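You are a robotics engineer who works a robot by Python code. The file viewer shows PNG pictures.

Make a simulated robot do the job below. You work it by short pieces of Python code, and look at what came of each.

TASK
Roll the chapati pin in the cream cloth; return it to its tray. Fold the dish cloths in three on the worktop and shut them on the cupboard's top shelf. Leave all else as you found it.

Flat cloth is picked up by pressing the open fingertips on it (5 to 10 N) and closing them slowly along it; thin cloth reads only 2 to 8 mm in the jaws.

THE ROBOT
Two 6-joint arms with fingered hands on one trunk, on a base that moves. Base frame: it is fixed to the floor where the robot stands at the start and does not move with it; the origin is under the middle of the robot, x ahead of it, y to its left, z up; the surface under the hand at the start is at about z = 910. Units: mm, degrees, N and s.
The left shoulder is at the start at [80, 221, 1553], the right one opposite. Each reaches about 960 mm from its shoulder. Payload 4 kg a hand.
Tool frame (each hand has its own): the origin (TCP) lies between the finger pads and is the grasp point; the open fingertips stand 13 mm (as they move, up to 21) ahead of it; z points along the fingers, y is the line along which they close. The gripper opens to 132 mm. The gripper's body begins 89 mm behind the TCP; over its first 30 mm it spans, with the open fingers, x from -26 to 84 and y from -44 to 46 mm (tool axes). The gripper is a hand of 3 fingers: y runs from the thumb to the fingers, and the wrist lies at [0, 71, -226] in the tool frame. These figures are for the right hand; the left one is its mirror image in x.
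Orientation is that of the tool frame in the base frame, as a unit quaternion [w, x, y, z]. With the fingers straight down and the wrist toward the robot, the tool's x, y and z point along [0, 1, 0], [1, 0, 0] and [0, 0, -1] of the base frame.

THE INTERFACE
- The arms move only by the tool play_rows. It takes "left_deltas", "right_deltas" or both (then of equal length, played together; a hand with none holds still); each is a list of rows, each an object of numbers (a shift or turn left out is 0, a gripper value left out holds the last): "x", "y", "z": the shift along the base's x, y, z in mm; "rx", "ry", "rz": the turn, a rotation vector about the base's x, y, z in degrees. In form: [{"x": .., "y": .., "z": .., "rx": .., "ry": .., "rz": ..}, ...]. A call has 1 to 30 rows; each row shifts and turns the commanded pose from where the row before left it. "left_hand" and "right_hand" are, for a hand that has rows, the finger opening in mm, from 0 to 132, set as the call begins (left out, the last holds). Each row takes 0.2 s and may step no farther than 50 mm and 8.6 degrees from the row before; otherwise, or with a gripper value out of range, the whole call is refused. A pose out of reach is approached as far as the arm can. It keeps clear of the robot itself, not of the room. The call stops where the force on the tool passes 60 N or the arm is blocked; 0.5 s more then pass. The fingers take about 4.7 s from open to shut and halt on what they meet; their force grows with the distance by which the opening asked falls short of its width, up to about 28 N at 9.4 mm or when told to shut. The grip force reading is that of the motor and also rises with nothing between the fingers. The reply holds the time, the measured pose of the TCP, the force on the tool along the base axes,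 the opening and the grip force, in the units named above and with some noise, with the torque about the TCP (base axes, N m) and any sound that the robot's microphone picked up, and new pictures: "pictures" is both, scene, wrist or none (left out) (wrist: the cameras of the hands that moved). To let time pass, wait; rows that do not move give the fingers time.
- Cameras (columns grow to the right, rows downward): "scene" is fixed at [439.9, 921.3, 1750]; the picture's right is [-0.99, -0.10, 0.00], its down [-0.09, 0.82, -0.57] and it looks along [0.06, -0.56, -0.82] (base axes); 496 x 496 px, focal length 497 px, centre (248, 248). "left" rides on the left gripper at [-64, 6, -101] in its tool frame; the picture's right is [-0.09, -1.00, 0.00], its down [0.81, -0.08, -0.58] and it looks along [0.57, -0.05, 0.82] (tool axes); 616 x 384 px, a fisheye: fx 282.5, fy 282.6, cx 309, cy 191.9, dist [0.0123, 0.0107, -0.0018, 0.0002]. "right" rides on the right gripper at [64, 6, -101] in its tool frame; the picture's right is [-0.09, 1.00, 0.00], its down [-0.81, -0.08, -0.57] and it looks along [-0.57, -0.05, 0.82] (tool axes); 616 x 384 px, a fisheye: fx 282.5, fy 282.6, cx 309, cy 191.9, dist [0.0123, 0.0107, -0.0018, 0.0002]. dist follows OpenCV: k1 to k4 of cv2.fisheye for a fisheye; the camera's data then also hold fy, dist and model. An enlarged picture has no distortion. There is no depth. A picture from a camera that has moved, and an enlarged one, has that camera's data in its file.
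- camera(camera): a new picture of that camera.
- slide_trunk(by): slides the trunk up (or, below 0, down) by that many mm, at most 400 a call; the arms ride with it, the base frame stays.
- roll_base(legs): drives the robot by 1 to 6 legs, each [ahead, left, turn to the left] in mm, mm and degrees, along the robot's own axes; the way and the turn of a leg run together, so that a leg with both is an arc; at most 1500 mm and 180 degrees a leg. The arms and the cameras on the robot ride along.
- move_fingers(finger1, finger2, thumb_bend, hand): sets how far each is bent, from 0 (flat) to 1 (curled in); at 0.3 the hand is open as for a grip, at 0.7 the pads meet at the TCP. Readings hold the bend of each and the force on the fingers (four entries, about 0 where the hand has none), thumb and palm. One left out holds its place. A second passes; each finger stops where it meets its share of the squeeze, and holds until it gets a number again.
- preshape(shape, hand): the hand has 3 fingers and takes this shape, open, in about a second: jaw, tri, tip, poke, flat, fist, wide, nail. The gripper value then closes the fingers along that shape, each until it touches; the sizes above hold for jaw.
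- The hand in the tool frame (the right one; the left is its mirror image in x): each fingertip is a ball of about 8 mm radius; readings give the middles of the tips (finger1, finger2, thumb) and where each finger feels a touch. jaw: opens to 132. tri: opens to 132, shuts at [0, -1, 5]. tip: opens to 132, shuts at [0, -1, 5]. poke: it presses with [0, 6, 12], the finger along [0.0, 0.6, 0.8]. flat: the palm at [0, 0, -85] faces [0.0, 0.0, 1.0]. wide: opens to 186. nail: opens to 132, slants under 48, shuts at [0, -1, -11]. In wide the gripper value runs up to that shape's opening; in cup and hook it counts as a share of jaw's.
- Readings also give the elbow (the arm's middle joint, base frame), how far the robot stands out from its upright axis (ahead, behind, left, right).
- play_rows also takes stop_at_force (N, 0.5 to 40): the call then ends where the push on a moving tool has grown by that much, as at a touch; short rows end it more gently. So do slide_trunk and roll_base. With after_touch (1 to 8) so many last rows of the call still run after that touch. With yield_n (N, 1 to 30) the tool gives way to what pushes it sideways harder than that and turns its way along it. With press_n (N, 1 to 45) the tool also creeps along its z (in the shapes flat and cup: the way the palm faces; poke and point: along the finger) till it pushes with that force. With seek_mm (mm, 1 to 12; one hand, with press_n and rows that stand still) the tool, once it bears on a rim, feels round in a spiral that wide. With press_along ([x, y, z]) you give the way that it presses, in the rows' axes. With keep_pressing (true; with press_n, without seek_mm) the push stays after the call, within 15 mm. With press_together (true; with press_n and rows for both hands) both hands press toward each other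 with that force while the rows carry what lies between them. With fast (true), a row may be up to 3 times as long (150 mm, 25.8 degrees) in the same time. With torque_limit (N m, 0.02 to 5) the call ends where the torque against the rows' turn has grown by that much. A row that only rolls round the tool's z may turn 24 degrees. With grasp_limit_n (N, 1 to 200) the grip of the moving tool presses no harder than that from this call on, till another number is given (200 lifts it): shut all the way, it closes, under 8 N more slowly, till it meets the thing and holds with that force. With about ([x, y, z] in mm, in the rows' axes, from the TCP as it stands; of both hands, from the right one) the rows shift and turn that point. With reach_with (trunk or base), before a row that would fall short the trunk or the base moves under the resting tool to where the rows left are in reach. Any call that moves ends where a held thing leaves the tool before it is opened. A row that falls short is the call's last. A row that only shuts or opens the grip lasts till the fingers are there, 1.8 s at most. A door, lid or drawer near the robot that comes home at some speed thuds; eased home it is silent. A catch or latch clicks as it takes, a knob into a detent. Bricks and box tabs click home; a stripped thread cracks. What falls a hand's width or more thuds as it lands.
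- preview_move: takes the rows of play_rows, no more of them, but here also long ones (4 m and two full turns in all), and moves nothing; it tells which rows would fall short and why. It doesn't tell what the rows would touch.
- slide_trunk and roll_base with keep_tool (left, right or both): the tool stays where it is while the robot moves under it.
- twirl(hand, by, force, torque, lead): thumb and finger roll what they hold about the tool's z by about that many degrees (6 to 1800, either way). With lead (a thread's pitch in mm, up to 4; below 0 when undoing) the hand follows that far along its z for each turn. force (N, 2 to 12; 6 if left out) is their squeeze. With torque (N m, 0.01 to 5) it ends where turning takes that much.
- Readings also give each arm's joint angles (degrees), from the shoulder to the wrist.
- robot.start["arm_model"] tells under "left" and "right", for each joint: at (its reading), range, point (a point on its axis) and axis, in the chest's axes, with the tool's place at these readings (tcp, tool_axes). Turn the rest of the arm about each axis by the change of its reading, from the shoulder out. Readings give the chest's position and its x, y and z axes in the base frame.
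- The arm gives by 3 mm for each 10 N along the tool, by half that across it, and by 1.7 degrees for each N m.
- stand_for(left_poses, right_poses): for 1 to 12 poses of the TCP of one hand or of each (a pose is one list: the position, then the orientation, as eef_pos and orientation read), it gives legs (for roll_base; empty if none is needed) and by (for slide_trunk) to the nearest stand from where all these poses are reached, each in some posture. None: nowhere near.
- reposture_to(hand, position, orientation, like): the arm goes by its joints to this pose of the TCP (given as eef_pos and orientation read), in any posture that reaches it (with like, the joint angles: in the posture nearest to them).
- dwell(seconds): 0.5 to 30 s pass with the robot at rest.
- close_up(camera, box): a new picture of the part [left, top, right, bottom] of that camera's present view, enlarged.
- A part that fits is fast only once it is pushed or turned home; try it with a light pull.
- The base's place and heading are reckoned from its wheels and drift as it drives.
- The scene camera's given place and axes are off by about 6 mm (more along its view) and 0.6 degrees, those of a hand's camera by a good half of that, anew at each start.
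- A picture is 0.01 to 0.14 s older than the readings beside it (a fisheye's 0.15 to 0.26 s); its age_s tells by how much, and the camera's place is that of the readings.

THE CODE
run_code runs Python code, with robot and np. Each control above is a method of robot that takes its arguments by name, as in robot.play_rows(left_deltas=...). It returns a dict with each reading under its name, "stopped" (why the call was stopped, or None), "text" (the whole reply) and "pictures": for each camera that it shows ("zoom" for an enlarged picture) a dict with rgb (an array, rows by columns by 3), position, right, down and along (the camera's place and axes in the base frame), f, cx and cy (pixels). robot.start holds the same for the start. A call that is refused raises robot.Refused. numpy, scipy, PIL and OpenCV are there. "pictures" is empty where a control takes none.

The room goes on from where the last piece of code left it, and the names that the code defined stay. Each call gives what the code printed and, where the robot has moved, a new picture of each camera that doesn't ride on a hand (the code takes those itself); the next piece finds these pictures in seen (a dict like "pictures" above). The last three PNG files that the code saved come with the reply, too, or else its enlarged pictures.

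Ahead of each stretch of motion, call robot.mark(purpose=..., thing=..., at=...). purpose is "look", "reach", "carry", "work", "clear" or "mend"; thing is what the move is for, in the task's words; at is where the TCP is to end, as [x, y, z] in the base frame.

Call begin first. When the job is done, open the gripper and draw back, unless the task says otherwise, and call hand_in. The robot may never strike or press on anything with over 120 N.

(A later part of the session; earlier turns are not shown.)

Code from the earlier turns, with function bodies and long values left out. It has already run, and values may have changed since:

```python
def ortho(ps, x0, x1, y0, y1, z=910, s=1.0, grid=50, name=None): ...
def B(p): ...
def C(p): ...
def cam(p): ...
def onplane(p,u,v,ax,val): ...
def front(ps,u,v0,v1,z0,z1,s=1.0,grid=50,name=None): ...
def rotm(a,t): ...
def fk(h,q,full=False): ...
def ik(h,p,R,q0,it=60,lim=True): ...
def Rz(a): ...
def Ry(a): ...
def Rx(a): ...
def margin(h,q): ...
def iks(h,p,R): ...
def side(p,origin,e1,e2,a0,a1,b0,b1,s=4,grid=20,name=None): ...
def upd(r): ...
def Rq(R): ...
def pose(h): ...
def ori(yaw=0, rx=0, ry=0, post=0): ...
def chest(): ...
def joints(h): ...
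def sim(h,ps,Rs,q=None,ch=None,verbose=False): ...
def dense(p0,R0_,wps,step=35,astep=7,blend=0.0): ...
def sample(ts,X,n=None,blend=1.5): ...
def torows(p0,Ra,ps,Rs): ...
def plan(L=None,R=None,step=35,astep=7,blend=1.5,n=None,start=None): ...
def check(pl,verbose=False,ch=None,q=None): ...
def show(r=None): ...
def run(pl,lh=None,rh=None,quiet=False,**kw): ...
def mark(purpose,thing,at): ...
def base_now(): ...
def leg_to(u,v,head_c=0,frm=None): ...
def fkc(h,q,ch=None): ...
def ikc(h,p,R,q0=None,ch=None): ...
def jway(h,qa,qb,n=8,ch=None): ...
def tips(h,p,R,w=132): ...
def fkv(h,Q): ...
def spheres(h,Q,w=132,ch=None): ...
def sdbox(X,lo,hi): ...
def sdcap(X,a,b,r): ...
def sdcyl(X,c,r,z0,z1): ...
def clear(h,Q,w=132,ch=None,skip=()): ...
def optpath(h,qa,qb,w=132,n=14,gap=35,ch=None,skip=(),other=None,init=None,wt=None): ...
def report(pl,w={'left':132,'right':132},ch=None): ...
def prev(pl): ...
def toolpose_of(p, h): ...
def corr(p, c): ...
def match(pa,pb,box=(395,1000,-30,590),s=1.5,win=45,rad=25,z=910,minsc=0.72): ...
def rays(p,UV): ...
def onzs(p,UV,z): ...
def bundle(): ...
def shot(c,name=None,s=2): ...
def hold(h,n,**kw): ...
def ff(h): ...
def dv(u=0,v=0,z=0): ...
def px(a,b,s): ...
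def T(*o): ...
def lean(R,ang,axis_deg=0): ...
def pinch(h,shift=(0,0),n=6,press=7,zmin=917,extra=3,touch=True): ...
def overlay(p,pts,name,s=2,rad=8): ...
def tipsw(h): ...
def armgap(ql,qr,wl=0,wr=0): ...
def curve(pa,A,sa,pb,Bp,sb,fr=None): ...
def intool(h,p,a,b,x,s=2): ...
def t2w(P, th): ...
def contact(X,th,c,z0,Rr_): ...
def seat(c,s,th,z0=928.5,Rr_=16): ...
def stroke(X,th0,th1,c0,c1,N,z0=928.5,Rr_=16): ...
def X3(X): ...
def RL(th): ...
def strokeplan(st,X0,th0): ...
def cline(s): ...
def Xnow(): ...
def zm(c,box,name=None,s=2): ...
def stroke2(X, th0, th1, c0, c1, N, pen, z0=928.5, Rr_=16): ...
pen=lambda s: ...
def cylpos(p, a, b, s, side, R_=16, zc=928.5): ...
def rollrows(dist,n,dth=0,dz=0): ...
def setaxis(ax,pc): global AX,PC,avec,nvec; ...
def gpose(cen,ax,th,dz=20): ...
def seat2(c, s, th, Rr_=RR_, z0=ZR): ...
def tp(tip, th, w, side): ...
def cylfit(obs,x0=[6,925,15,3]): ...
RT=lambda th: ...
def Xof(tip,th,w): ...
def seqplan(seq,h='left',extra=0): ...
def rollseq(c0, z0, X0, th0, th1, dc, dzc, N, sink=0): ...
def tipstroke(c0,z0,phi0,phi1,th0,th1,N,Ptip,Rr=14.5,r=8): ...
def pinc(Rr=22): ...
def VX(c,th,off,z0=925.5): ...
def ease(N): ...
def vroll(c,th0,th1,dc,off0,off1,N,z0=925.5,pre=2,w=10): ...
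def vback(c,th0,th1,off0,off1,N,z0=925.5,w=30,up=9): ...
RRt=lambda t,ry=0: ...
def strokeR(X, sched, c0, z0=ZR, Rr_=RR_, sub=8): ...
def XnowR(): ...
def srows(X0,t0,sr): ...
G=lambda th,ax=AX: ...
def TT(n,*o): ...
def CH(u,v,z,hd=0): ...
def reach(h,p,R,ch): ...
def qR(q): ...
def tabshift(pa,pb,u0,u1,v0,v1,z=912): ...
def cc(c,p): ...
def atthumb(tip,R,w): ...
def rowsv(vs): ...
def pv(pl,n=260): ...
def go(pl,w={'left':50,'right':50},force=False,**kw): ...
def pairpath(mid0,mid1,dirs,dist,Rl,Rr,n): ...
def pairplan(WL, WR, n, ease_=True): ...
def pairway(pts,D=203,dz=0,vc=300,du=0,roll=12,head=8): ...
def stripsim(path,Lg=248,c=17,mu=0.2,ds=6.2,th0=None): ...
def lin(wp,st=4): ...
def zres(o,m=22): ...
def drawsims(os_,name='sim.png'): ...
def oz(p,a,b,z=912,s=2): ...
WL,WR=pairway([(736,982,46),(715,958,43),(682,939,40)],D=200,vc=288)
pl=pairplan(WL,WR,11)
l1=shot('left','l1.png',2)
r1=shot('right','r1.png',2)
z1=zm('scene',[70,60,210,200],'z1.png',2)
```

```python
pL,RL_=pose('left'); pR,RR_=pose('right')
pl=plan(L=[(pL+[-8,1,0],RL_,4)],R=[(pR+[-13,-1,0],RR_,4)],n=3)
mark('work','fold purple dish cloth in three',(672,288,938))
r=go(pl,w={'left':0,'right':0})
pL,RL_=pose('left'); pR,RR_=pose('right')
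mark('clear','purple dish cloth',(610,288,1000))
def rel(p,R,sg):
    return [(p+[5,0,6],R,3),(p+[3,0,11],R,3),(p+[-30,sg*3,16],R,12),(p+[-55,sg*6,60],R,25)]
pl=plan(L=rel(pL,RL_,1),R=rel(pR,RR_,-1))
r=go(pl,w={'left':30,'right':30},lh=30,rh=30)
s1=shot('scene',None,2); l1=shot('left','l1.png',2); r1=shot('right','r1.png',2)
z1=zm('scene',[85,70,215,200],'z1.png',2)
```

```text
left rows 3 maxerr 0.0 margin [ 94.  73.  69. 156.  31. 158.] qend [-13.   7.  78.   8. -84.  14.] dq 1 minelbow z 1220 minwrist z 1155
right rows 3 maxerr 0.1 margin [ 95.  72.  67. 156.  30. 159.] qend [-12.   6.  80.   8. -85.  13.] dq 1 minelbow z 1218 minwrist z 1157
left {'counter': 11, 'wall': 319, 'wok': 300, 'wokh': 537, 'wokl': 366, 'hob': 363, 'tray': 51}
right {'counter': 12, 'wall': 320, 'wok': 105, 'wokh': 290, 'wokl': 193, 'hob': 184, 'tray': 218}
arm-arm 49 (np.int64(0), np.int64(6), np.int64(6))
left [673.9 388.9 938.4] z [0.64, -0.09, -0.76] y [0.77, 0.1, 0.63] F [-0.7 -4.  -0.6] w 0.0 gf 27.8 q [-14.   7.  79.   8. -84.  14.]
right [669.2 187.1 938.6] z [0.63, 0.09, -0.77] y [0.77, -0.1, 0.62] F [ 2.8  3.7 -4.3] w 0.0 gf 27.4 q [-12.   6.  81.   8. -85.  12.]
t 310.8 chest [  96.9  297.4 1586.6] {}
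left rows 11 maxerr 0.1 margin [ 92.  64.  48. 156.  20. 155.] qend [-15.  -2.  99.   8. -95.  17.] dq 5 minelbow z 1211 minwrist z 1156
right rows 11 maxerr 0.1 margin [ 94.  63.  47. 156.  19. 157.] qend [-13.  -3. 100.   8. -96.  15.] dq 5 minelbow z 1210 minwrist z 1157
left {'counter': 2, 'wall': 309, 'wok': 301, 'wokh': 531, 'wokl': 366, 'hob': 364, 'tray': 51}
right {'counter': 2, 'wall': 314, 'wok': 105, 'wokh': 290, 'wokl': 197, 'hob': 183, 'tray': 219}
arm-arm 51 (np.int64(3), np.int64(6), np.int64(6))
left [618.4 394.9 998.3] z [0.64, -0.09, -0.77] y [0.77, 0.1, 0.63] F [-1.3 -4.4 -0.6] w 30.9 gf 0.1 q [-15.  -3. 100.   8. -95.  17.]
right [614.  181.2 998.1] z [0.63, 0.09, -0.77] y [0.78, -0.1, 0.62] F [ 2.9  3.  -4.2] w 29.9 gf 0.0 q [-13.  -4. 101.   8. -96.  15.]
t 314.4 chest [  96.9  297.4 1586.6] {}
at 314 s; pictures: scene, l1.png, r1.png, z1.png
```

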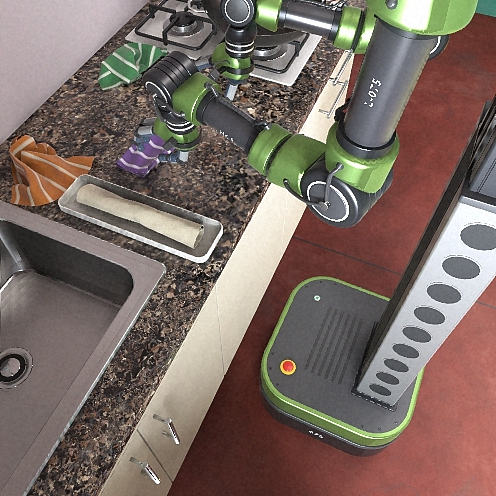

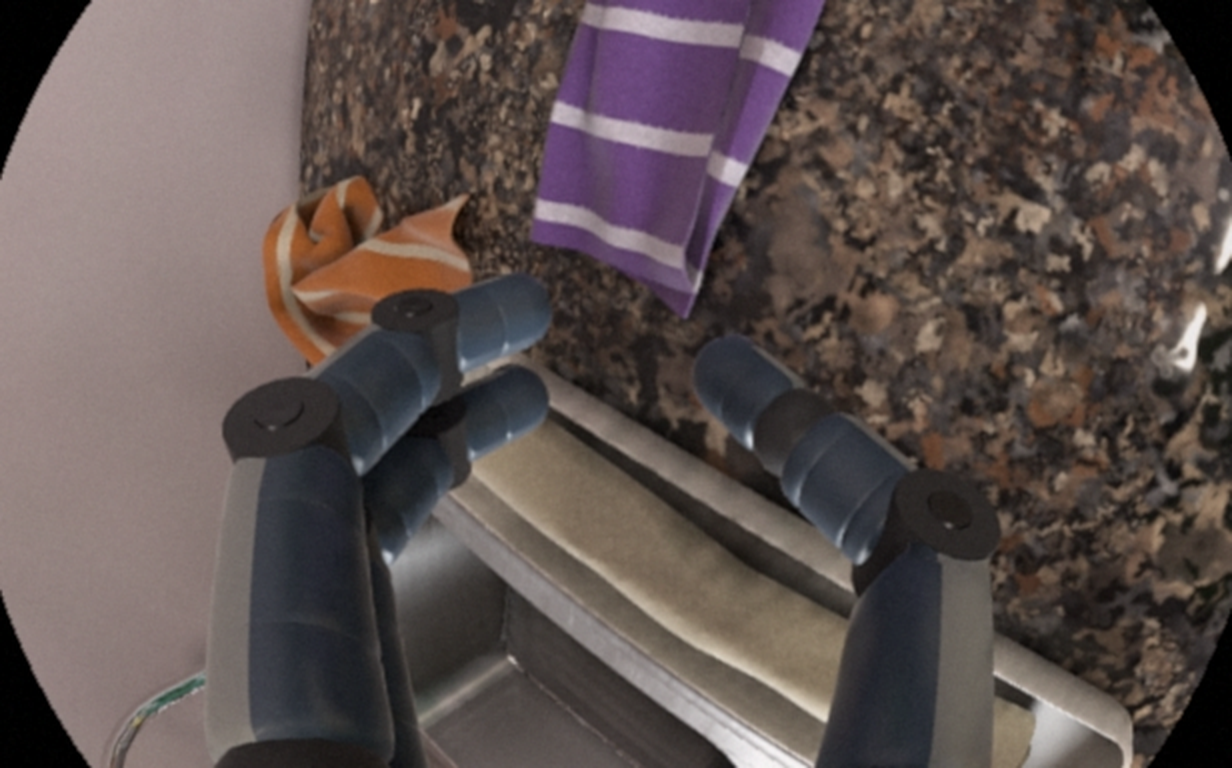

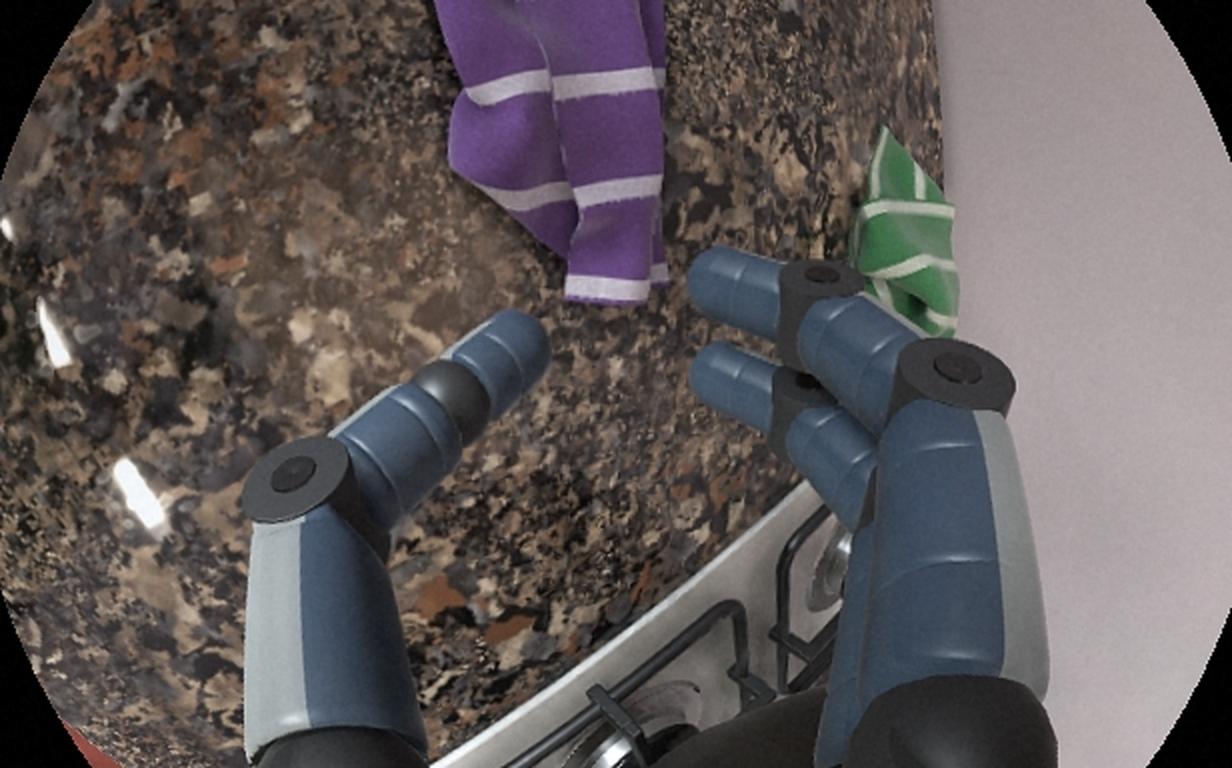

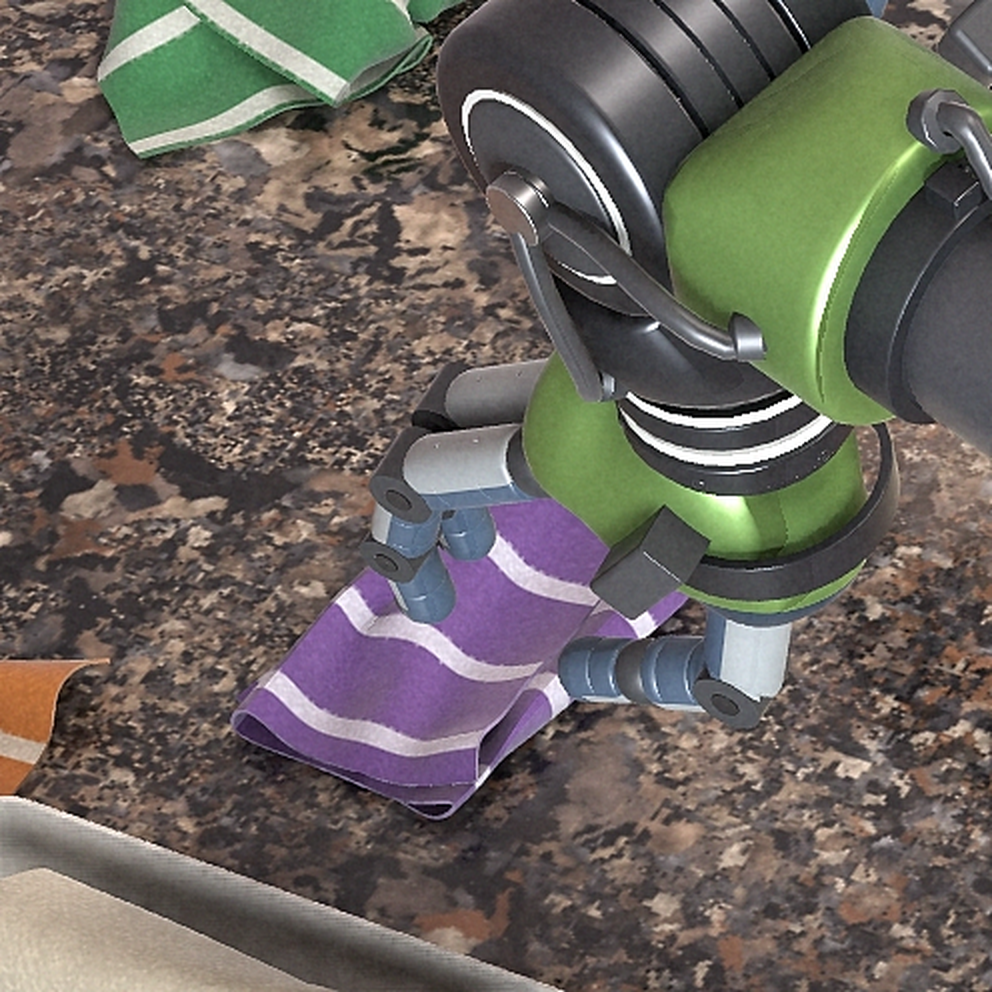

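```python
o1=ortho([l1],580,800,130,450,z=920,s=3,grid=50,name='o1.png')
o2=ortho([r1],580,800,130,450,z=920,s=3,grid=50,name='o2.png')
zr=zm('right',[190,0,370,170],'zr.png',2)
```

```text
at 314 s; pictures: o1.png, o2.png, zr.png
```

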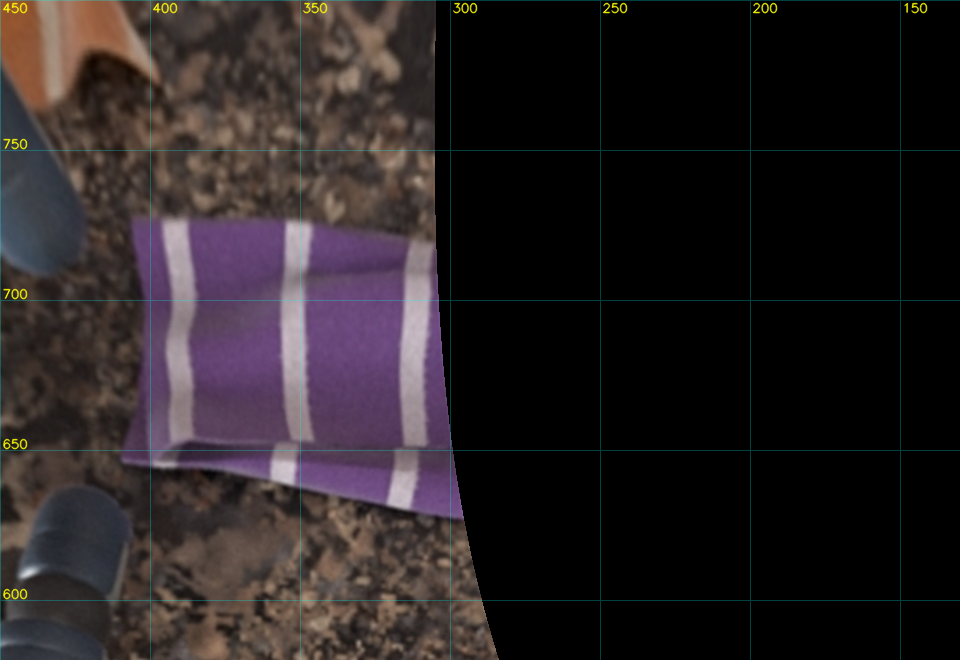

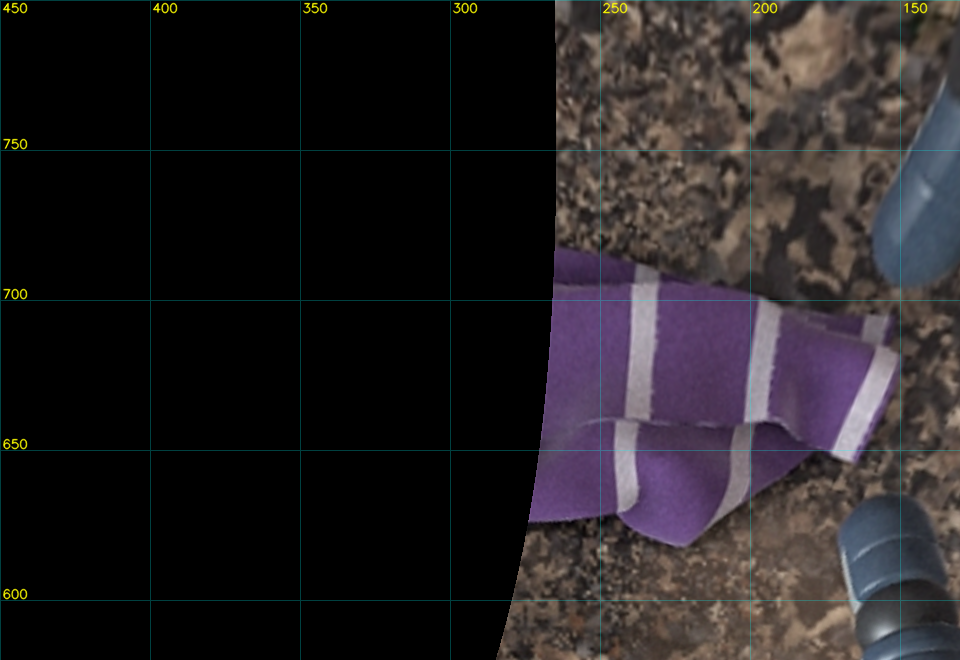

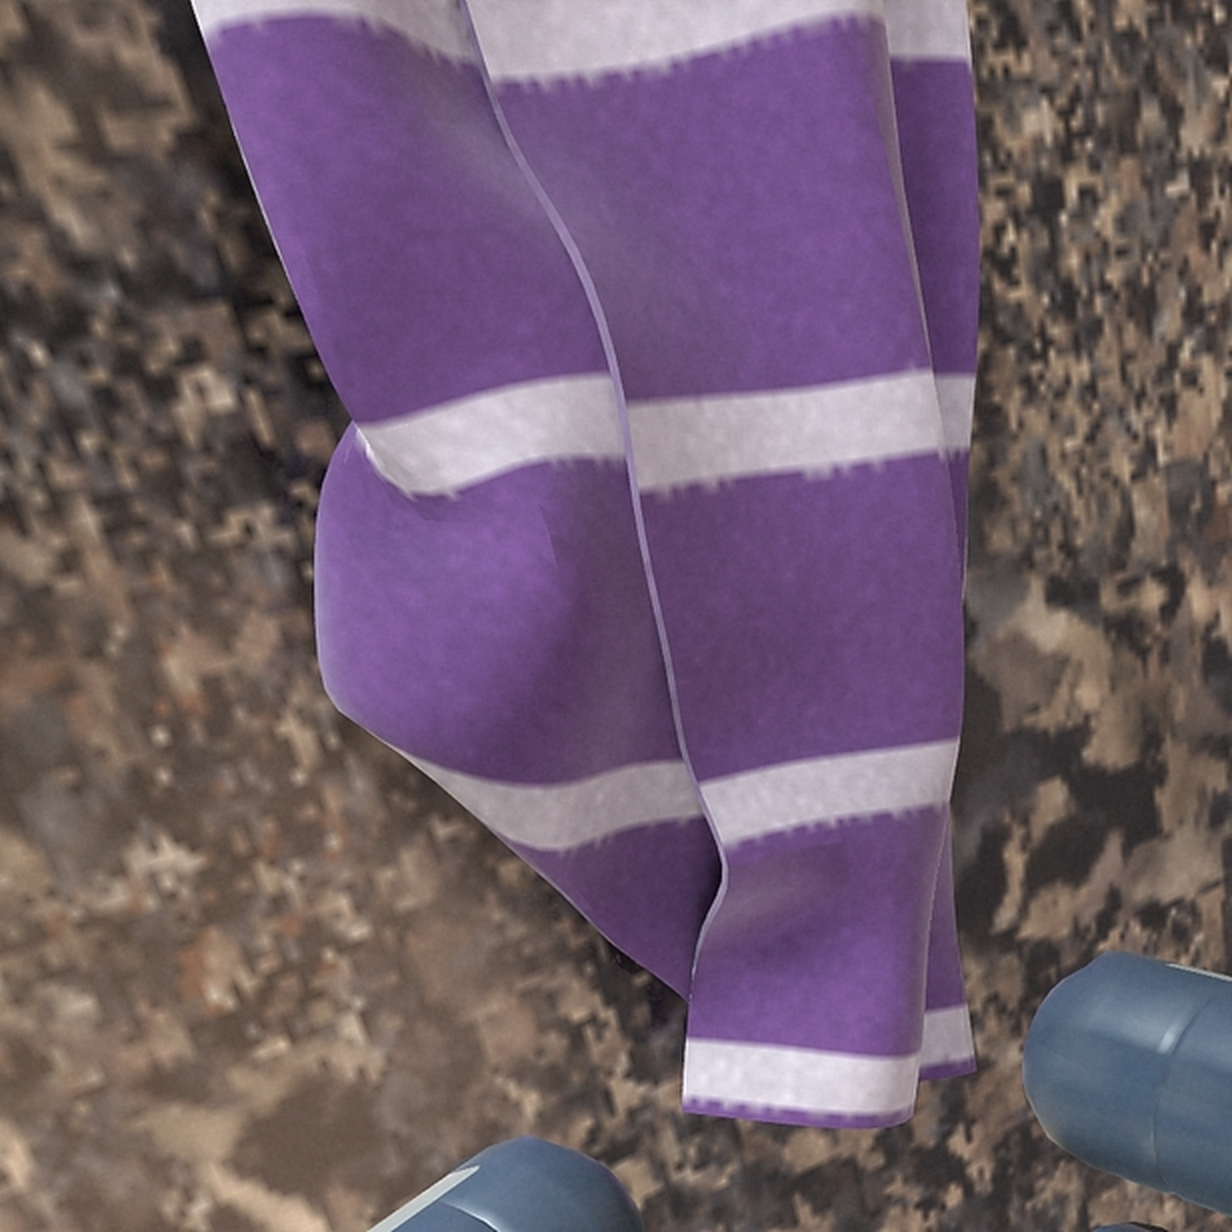

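```python
z2=zm('scene',[110,140,165,185],'z2.png',2)
zl=zm('left',[250,40,400,180],'zl.png',2)
zr=zm('right',[240,60,350,170],'zr.png',2)
```

```text
at 314 s; pictures: z2.png, zl.png, zr.png
```

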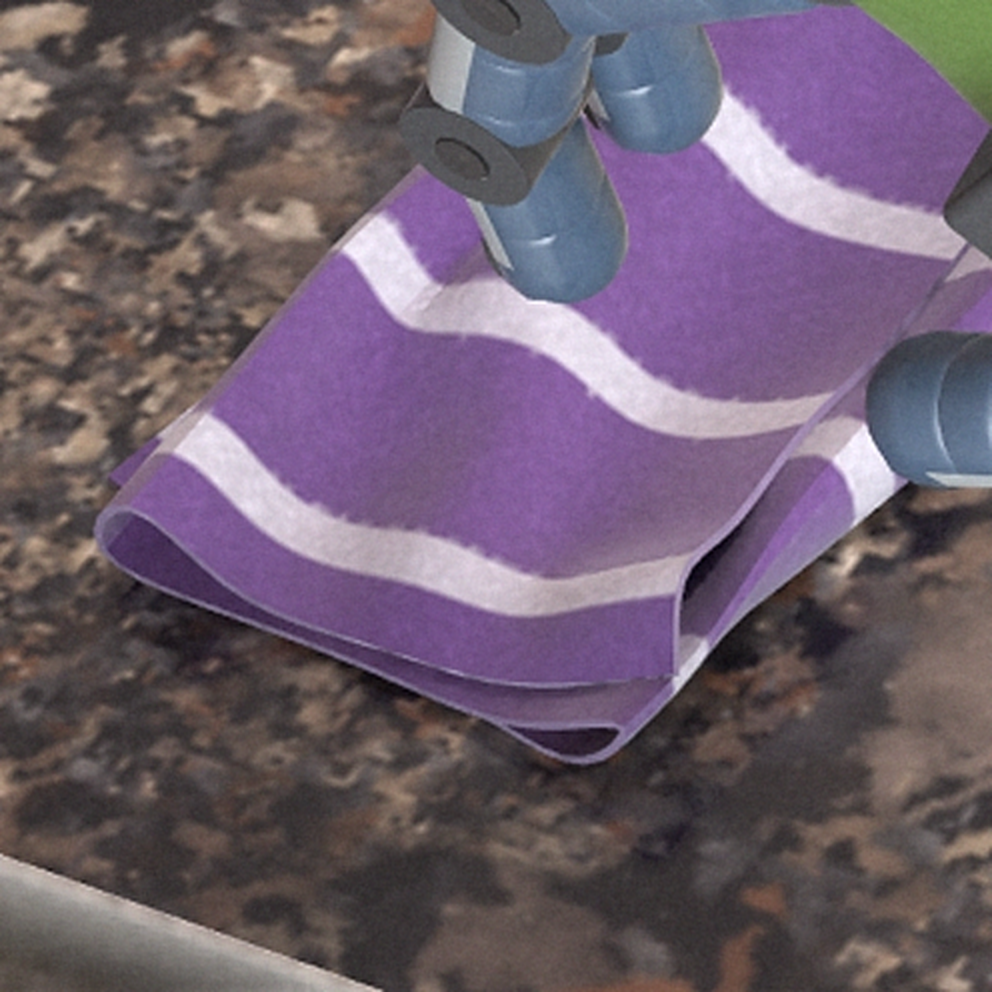

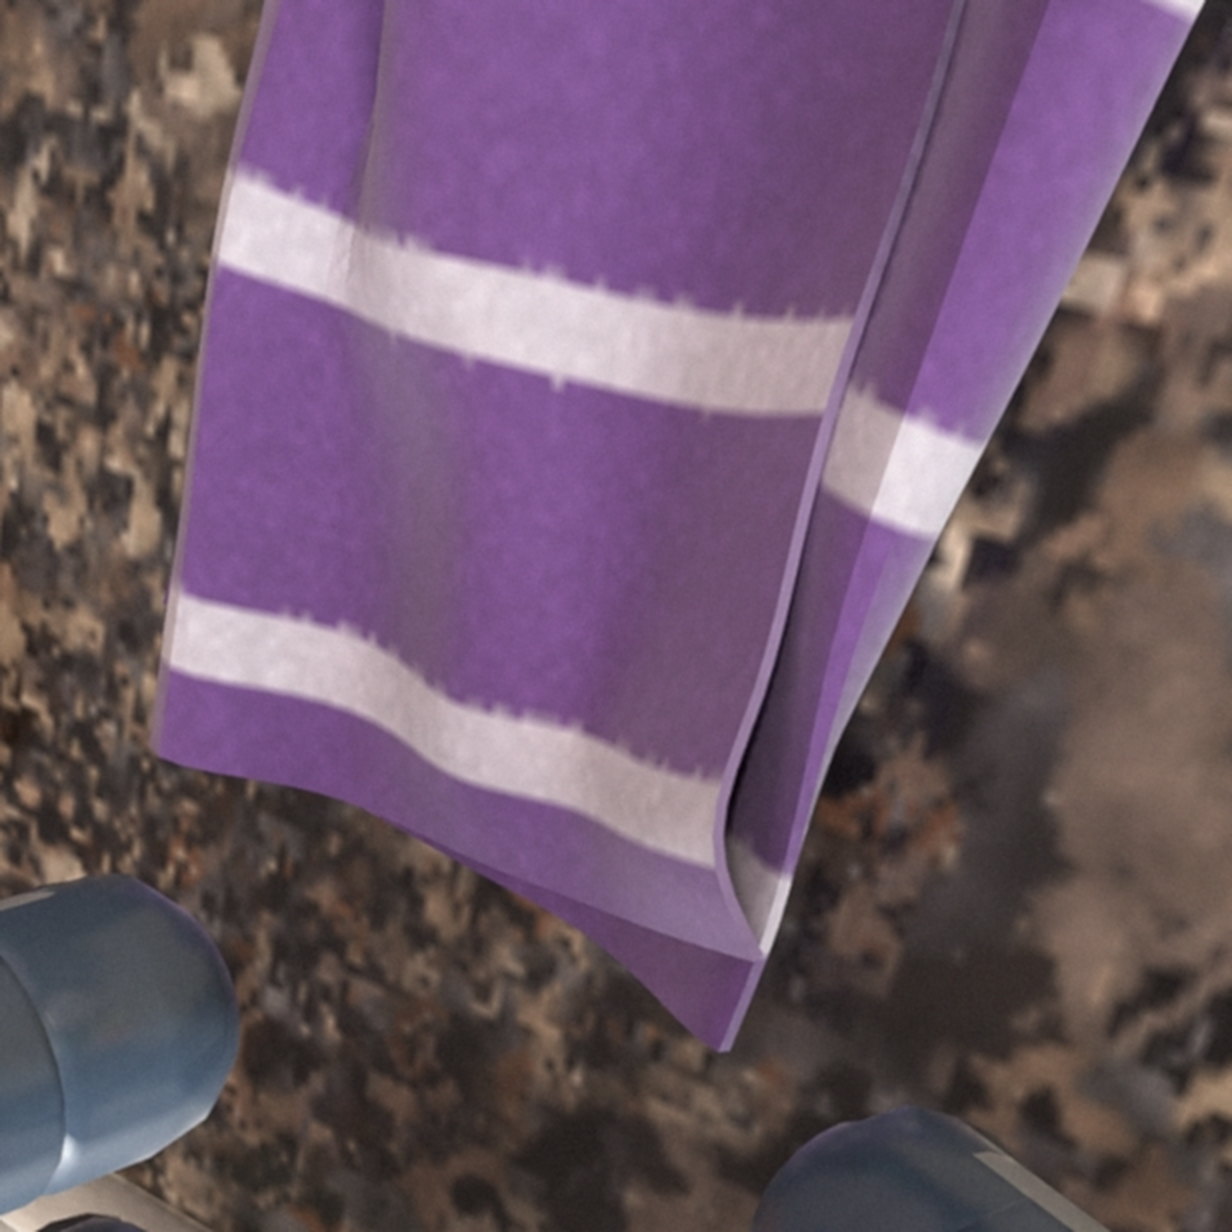

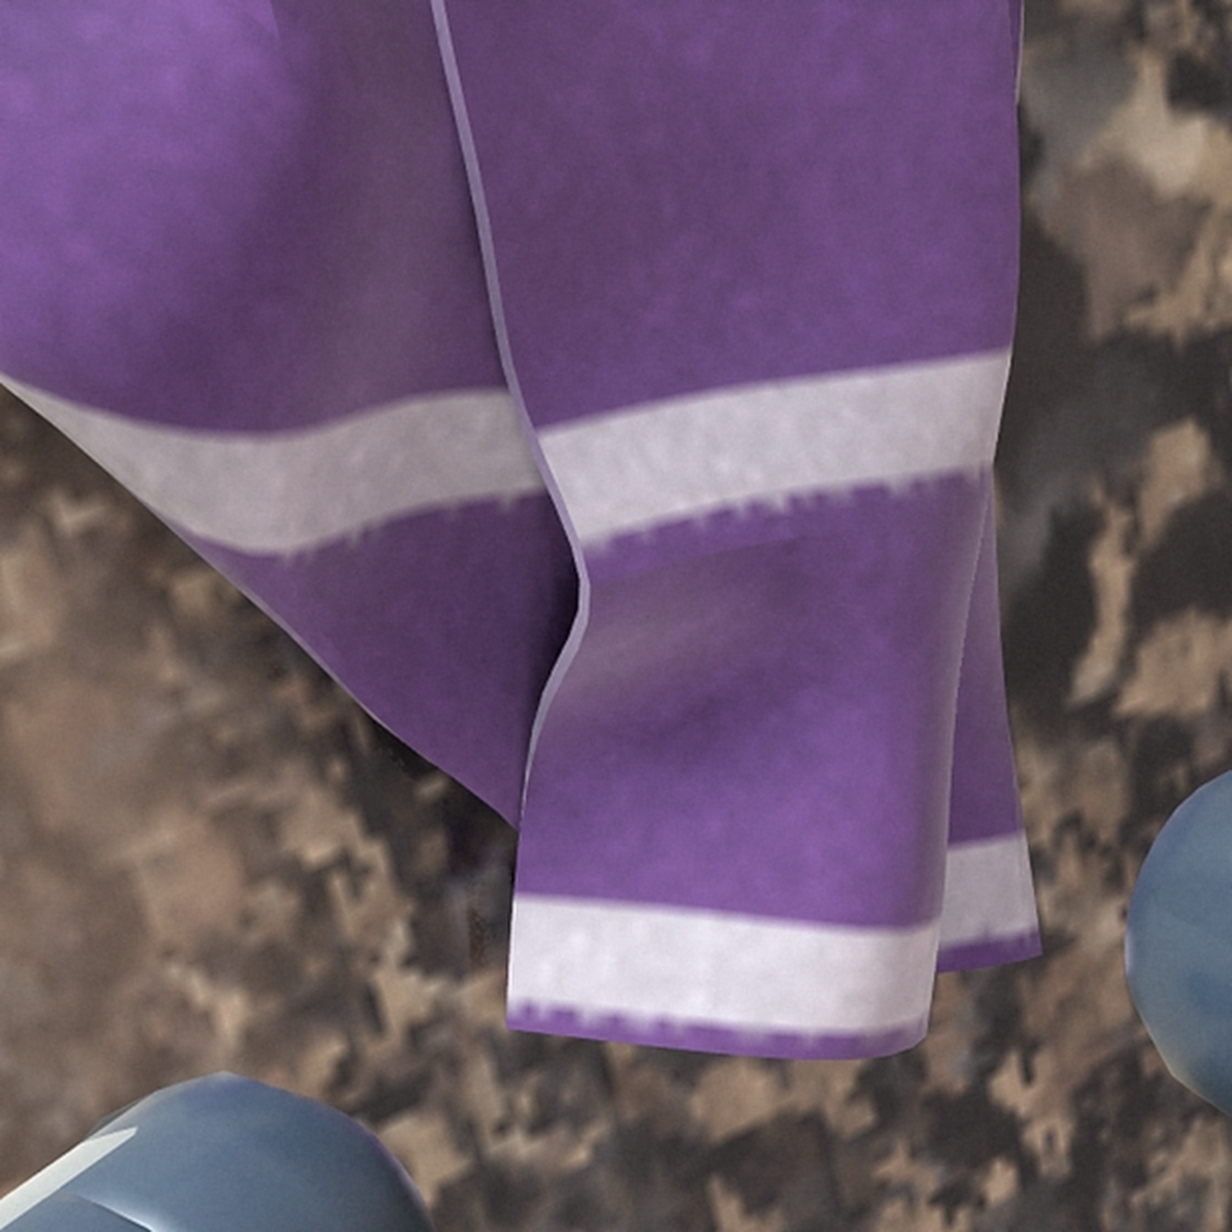

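```python
TT('corner',(z2,675,680,2),(zl,762,958,2))
TT('edgeS1 left side',(z2,679,597,2),(zl,716,862,2))
TT('edgeS1 right side',(z2,698,557,2),(zl,720,777,2))
TT('edgeS2 l',(z2,805,425,2),(zl,826,412,2))
TT('edgeS2 r',(z2,832,396,2),(zl,852,318,2))
TT('fold end',(z2,618,735,2),(zl,728,1050,2))
TT('fold S1 r',(z2,705,642,2),(zl,788,878,2))
TT('fold S2 l',(z2,850,500,2),(zl,915,532,2))
TT('topfold end',(z2,105,520,2),(zl,160,750,2))
print(tipsw('left'))
print(pose('left'))
```

```text
corner [643.1 398.4 922.8] [0.2 0.2]
edgeS1 left side [647.  389.9 928. ] [0.6 0.6]
edgeS1 right side [648.7 382.7 927.6] [0.7 0.7]
edgeS2 l [651.4 352.7 921.6] [0.3 0.3]
edgeS2 r [652.1 345.5 919.9] [0.3 0.3]
fold end [644.9 408.7 921.8] [0.2 0.2]
fold S1 r [643.3 390.8 922. ] [0. 0.]
fold S2 l [641.4 359.9 919.3] [0.5 0.5]
topfold end [722.1 404.3 922.8] [0.3 0.3]
[[ 638.6  385.  1010.4]
 [ 639.6  407.7 1006.9]
 [ 602.9  392.6  979.9]]
(array([618.4, 394.9, 998.3]), array([[-0. ,  0.8,  0.6],
       [ 1. ,  0.1, -0.1],
       [-0.1,  0.6, -0.8]]))
at 314 s; pictures: none, as the robot has not moved
```

```python
zr_a=zr; r1_a=r1
Rr=ori(-12,0,-48,12)
p=atthumb(np.array([622,168,923.5]),Rr,30)
print(p)
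pl=plan(R=[(p,Rr,14)])
mark('mend','purple dish cloth, right top corner',p)
r=go(pl,w={'left':30,'right':30})
r2=shot('right','r2.png',2)
zr=zm('right',[220,40,400,220],'zr.png',2)
```

```text
[635.6 165.8 943.6]
right rows 6 maxerr 0.1 margin [ 95.  62.  47. 156.  20. 158.] qend [ -9.  -4.  89.   8. -78.   4.] dq 4 minelbow z 1210 minwrist z 1146
right {'counter': 5, 'wall': 353, 'wok': 79, 'wokh': 272, 'wokl': 207, 'hob': 154, 'tray': 244}
arm-arm 63 (np.int64(0), np.int64(6), np.int64(6))
left [618.1 394.9 998.5] z [0.64, -0.09, -0.76] y [0.77, 0.1, 0.63] F [-1.  -4.3 -0.5] w 30.9 gf 0.0 q [-15.  -3. 100.   8. -95.  17.]
right [635.3 165.6 943.6] z [0.73, 0.16, -0.67] y [0.68, -0.07, 0.73] F [ 2.2  2.2 -4.1] w 29.9 gf 0.1 q [ -8.  -4.  90.   8. -78.   4.]
t 316.3 chest [  96.4  297.4 1586.6] {}
at 316 s; pictures: scene, r2.png, zr.png
```

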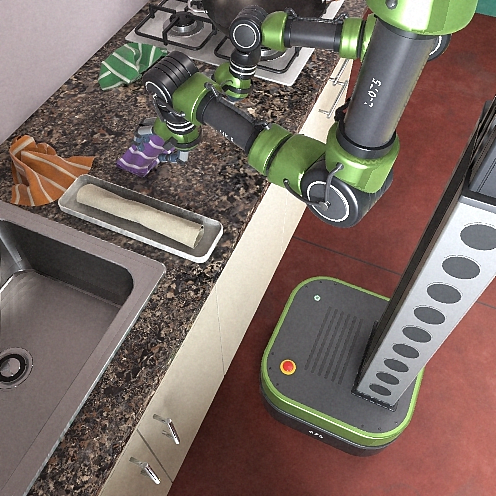

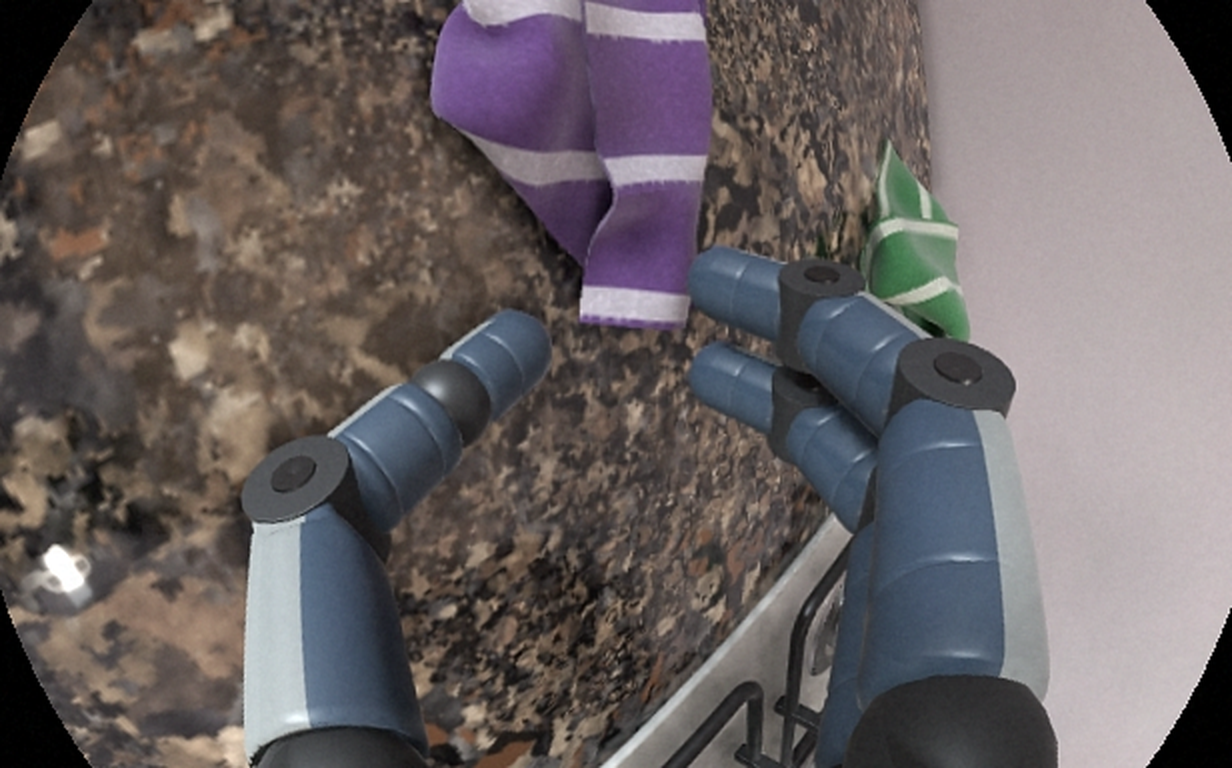

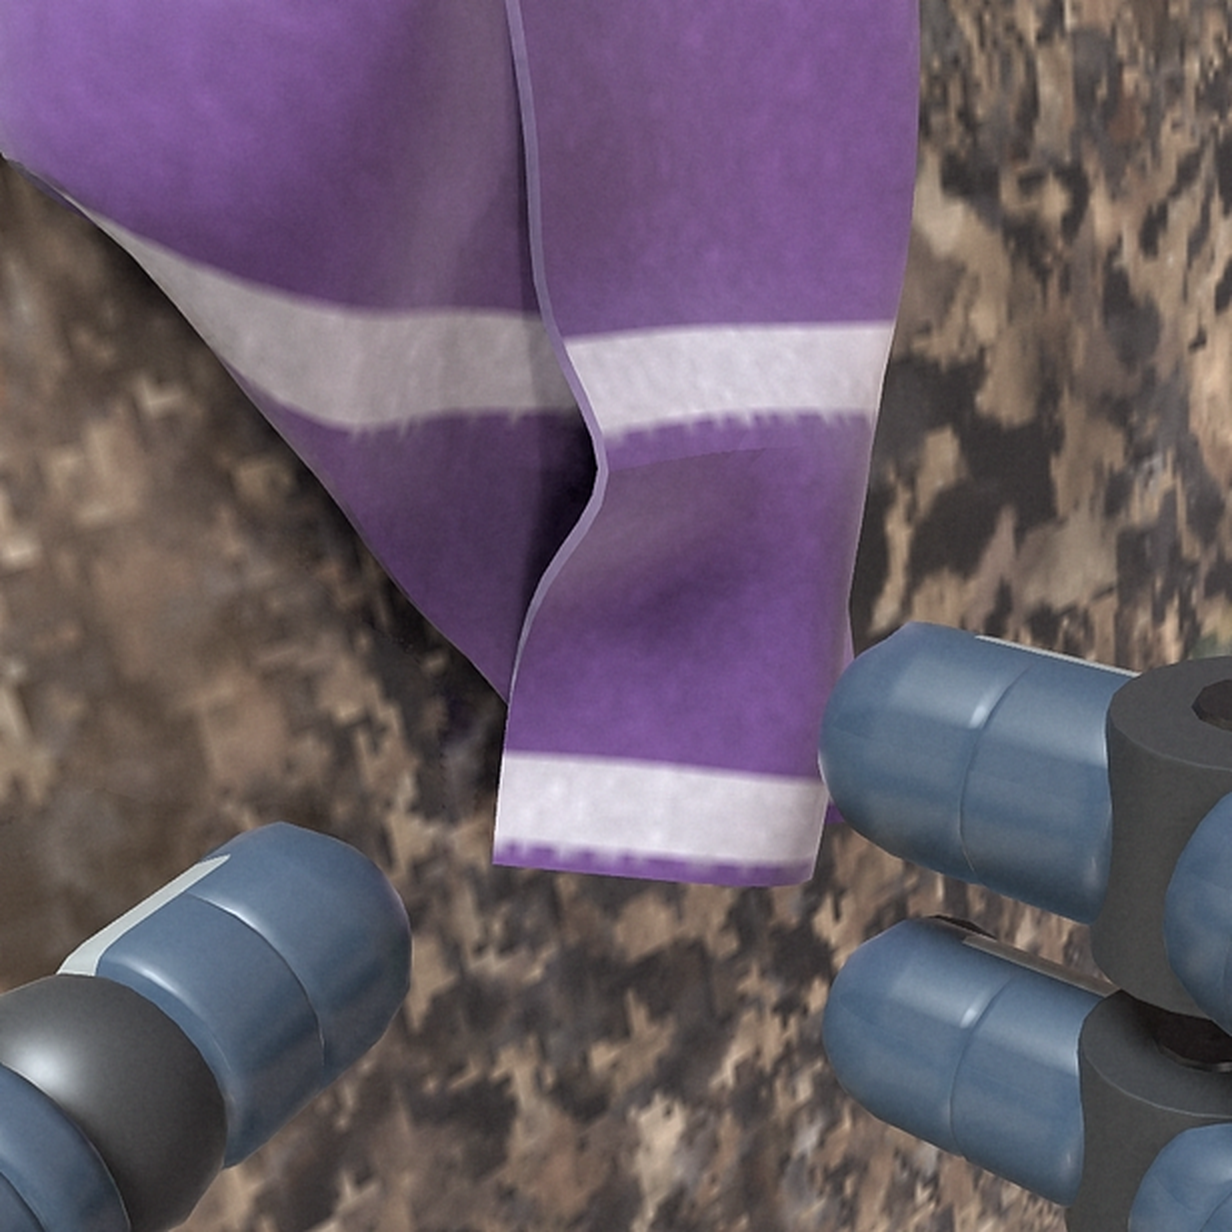

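```python
TT('corner',(zr_a,508,1027,2),(zr,494,864,2))
TT('S7 l',(zr_a,515,895,2),(zr,504,752,2))
TT('arch',(zr_a,585,590,2),(zr,603,470,2))
TT('S6 l',(zr_a,540,432,2),(zr,567,343,2))
TT('S6 r',(zr_a,578,548,2),(zr,600,438,2))
TT('ridge end',(zr_a,928,1035,2),(zr,812,875,2))
TT('S6 mid low',(zr_a,275,555,2),(zr,350,430,2))
TT('bulge',(r1_a,451,168,2),(r2,434,108,2))
TT('S5 edge',(r1_a,553,98,2),(r2,586,30,2))
print(tipsw('right'))
```

```text
corner [649.5 161.5 913.7] [0. 0.]
S7 l [652.1 171.  915. ] [0.1 0.1]
arch [653.1 194.  931.5] [0.3 0.3]
S6 l [654.7 203.1 928. ] [0.1 0.1]
S6 r [653.6 196.3 931.1] [0.1 0.1]
ridge end [678.2 151.5 925.9] [0.1 0.1]
S6 mid low [636.3 200.4 923.9] [0.1 0.1]
bulge [617.  221.4 921.9] [0.5 0.5]
S5 edge [653.1 234.2 930.5] [0. 0.]
[[653.9 175.9 959.4]
 [656.  153.2 955.2]
 [621.8 168.6 922.9]]
at 316 s; pictures: none, as the robot has not moved
```

```python
W=[(atthumb(np.array(t),Rr,30),Rr,s) for t,s in [((634,189,928),10),((652,190,927),6),((666,187,929),5)]]
pl=plan(R=W)
mark('mend','purple dish cloth, right top corner',W[-1][0])
r=go(pl,w={'left':30,'right':30})
r2=shot('right','r2.png',2)
zr=zm('right',[200,40,400,240],'zr.png',2)
print(tipsw('right'))
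```

```text
right rows 10 maxerr 0.1 margin [ 96.  62.  58. 156.  37. 165.] qend [-10.   3.  82.   8. -78.   6.] dq 1 minelbow z 1210 minwrist z 1147
right {'counter': 5, 'wall': 309, 'wok': 81, 'wokh': 275, 'wokl': 197, 'hob': 156, 'tray': 225}
arm-arm 80 (np.int64(3), np.int64(6), np.int64(6))
left [618.2 395.  998.4] z [0.64, -0.09, -0.76] y [0.77, 0.1, 0.63] F [-1.5 -4.3 -0.7] w 30.9 gf 0.2 q [-15.  -3. 100.   8. -95.  17.]
right [678.9 184.7 948.9] z [0.73, 0.16, -0.67] y [0.68, -0.07, 0.73] F [ 2.4  2.4 -4.2] w 29.9 gf 0.0 q [-10.   3.  83.   8. -78.   6.]
t 318.5 chest [  97.   297.3 1586.6] {}
[[697.5 195.  964.7]
 [699.6 172.4 960.5]
 [665.4 187.7 928.2]]
at 319 s; pictures: scene, r2.png, zr.png
```

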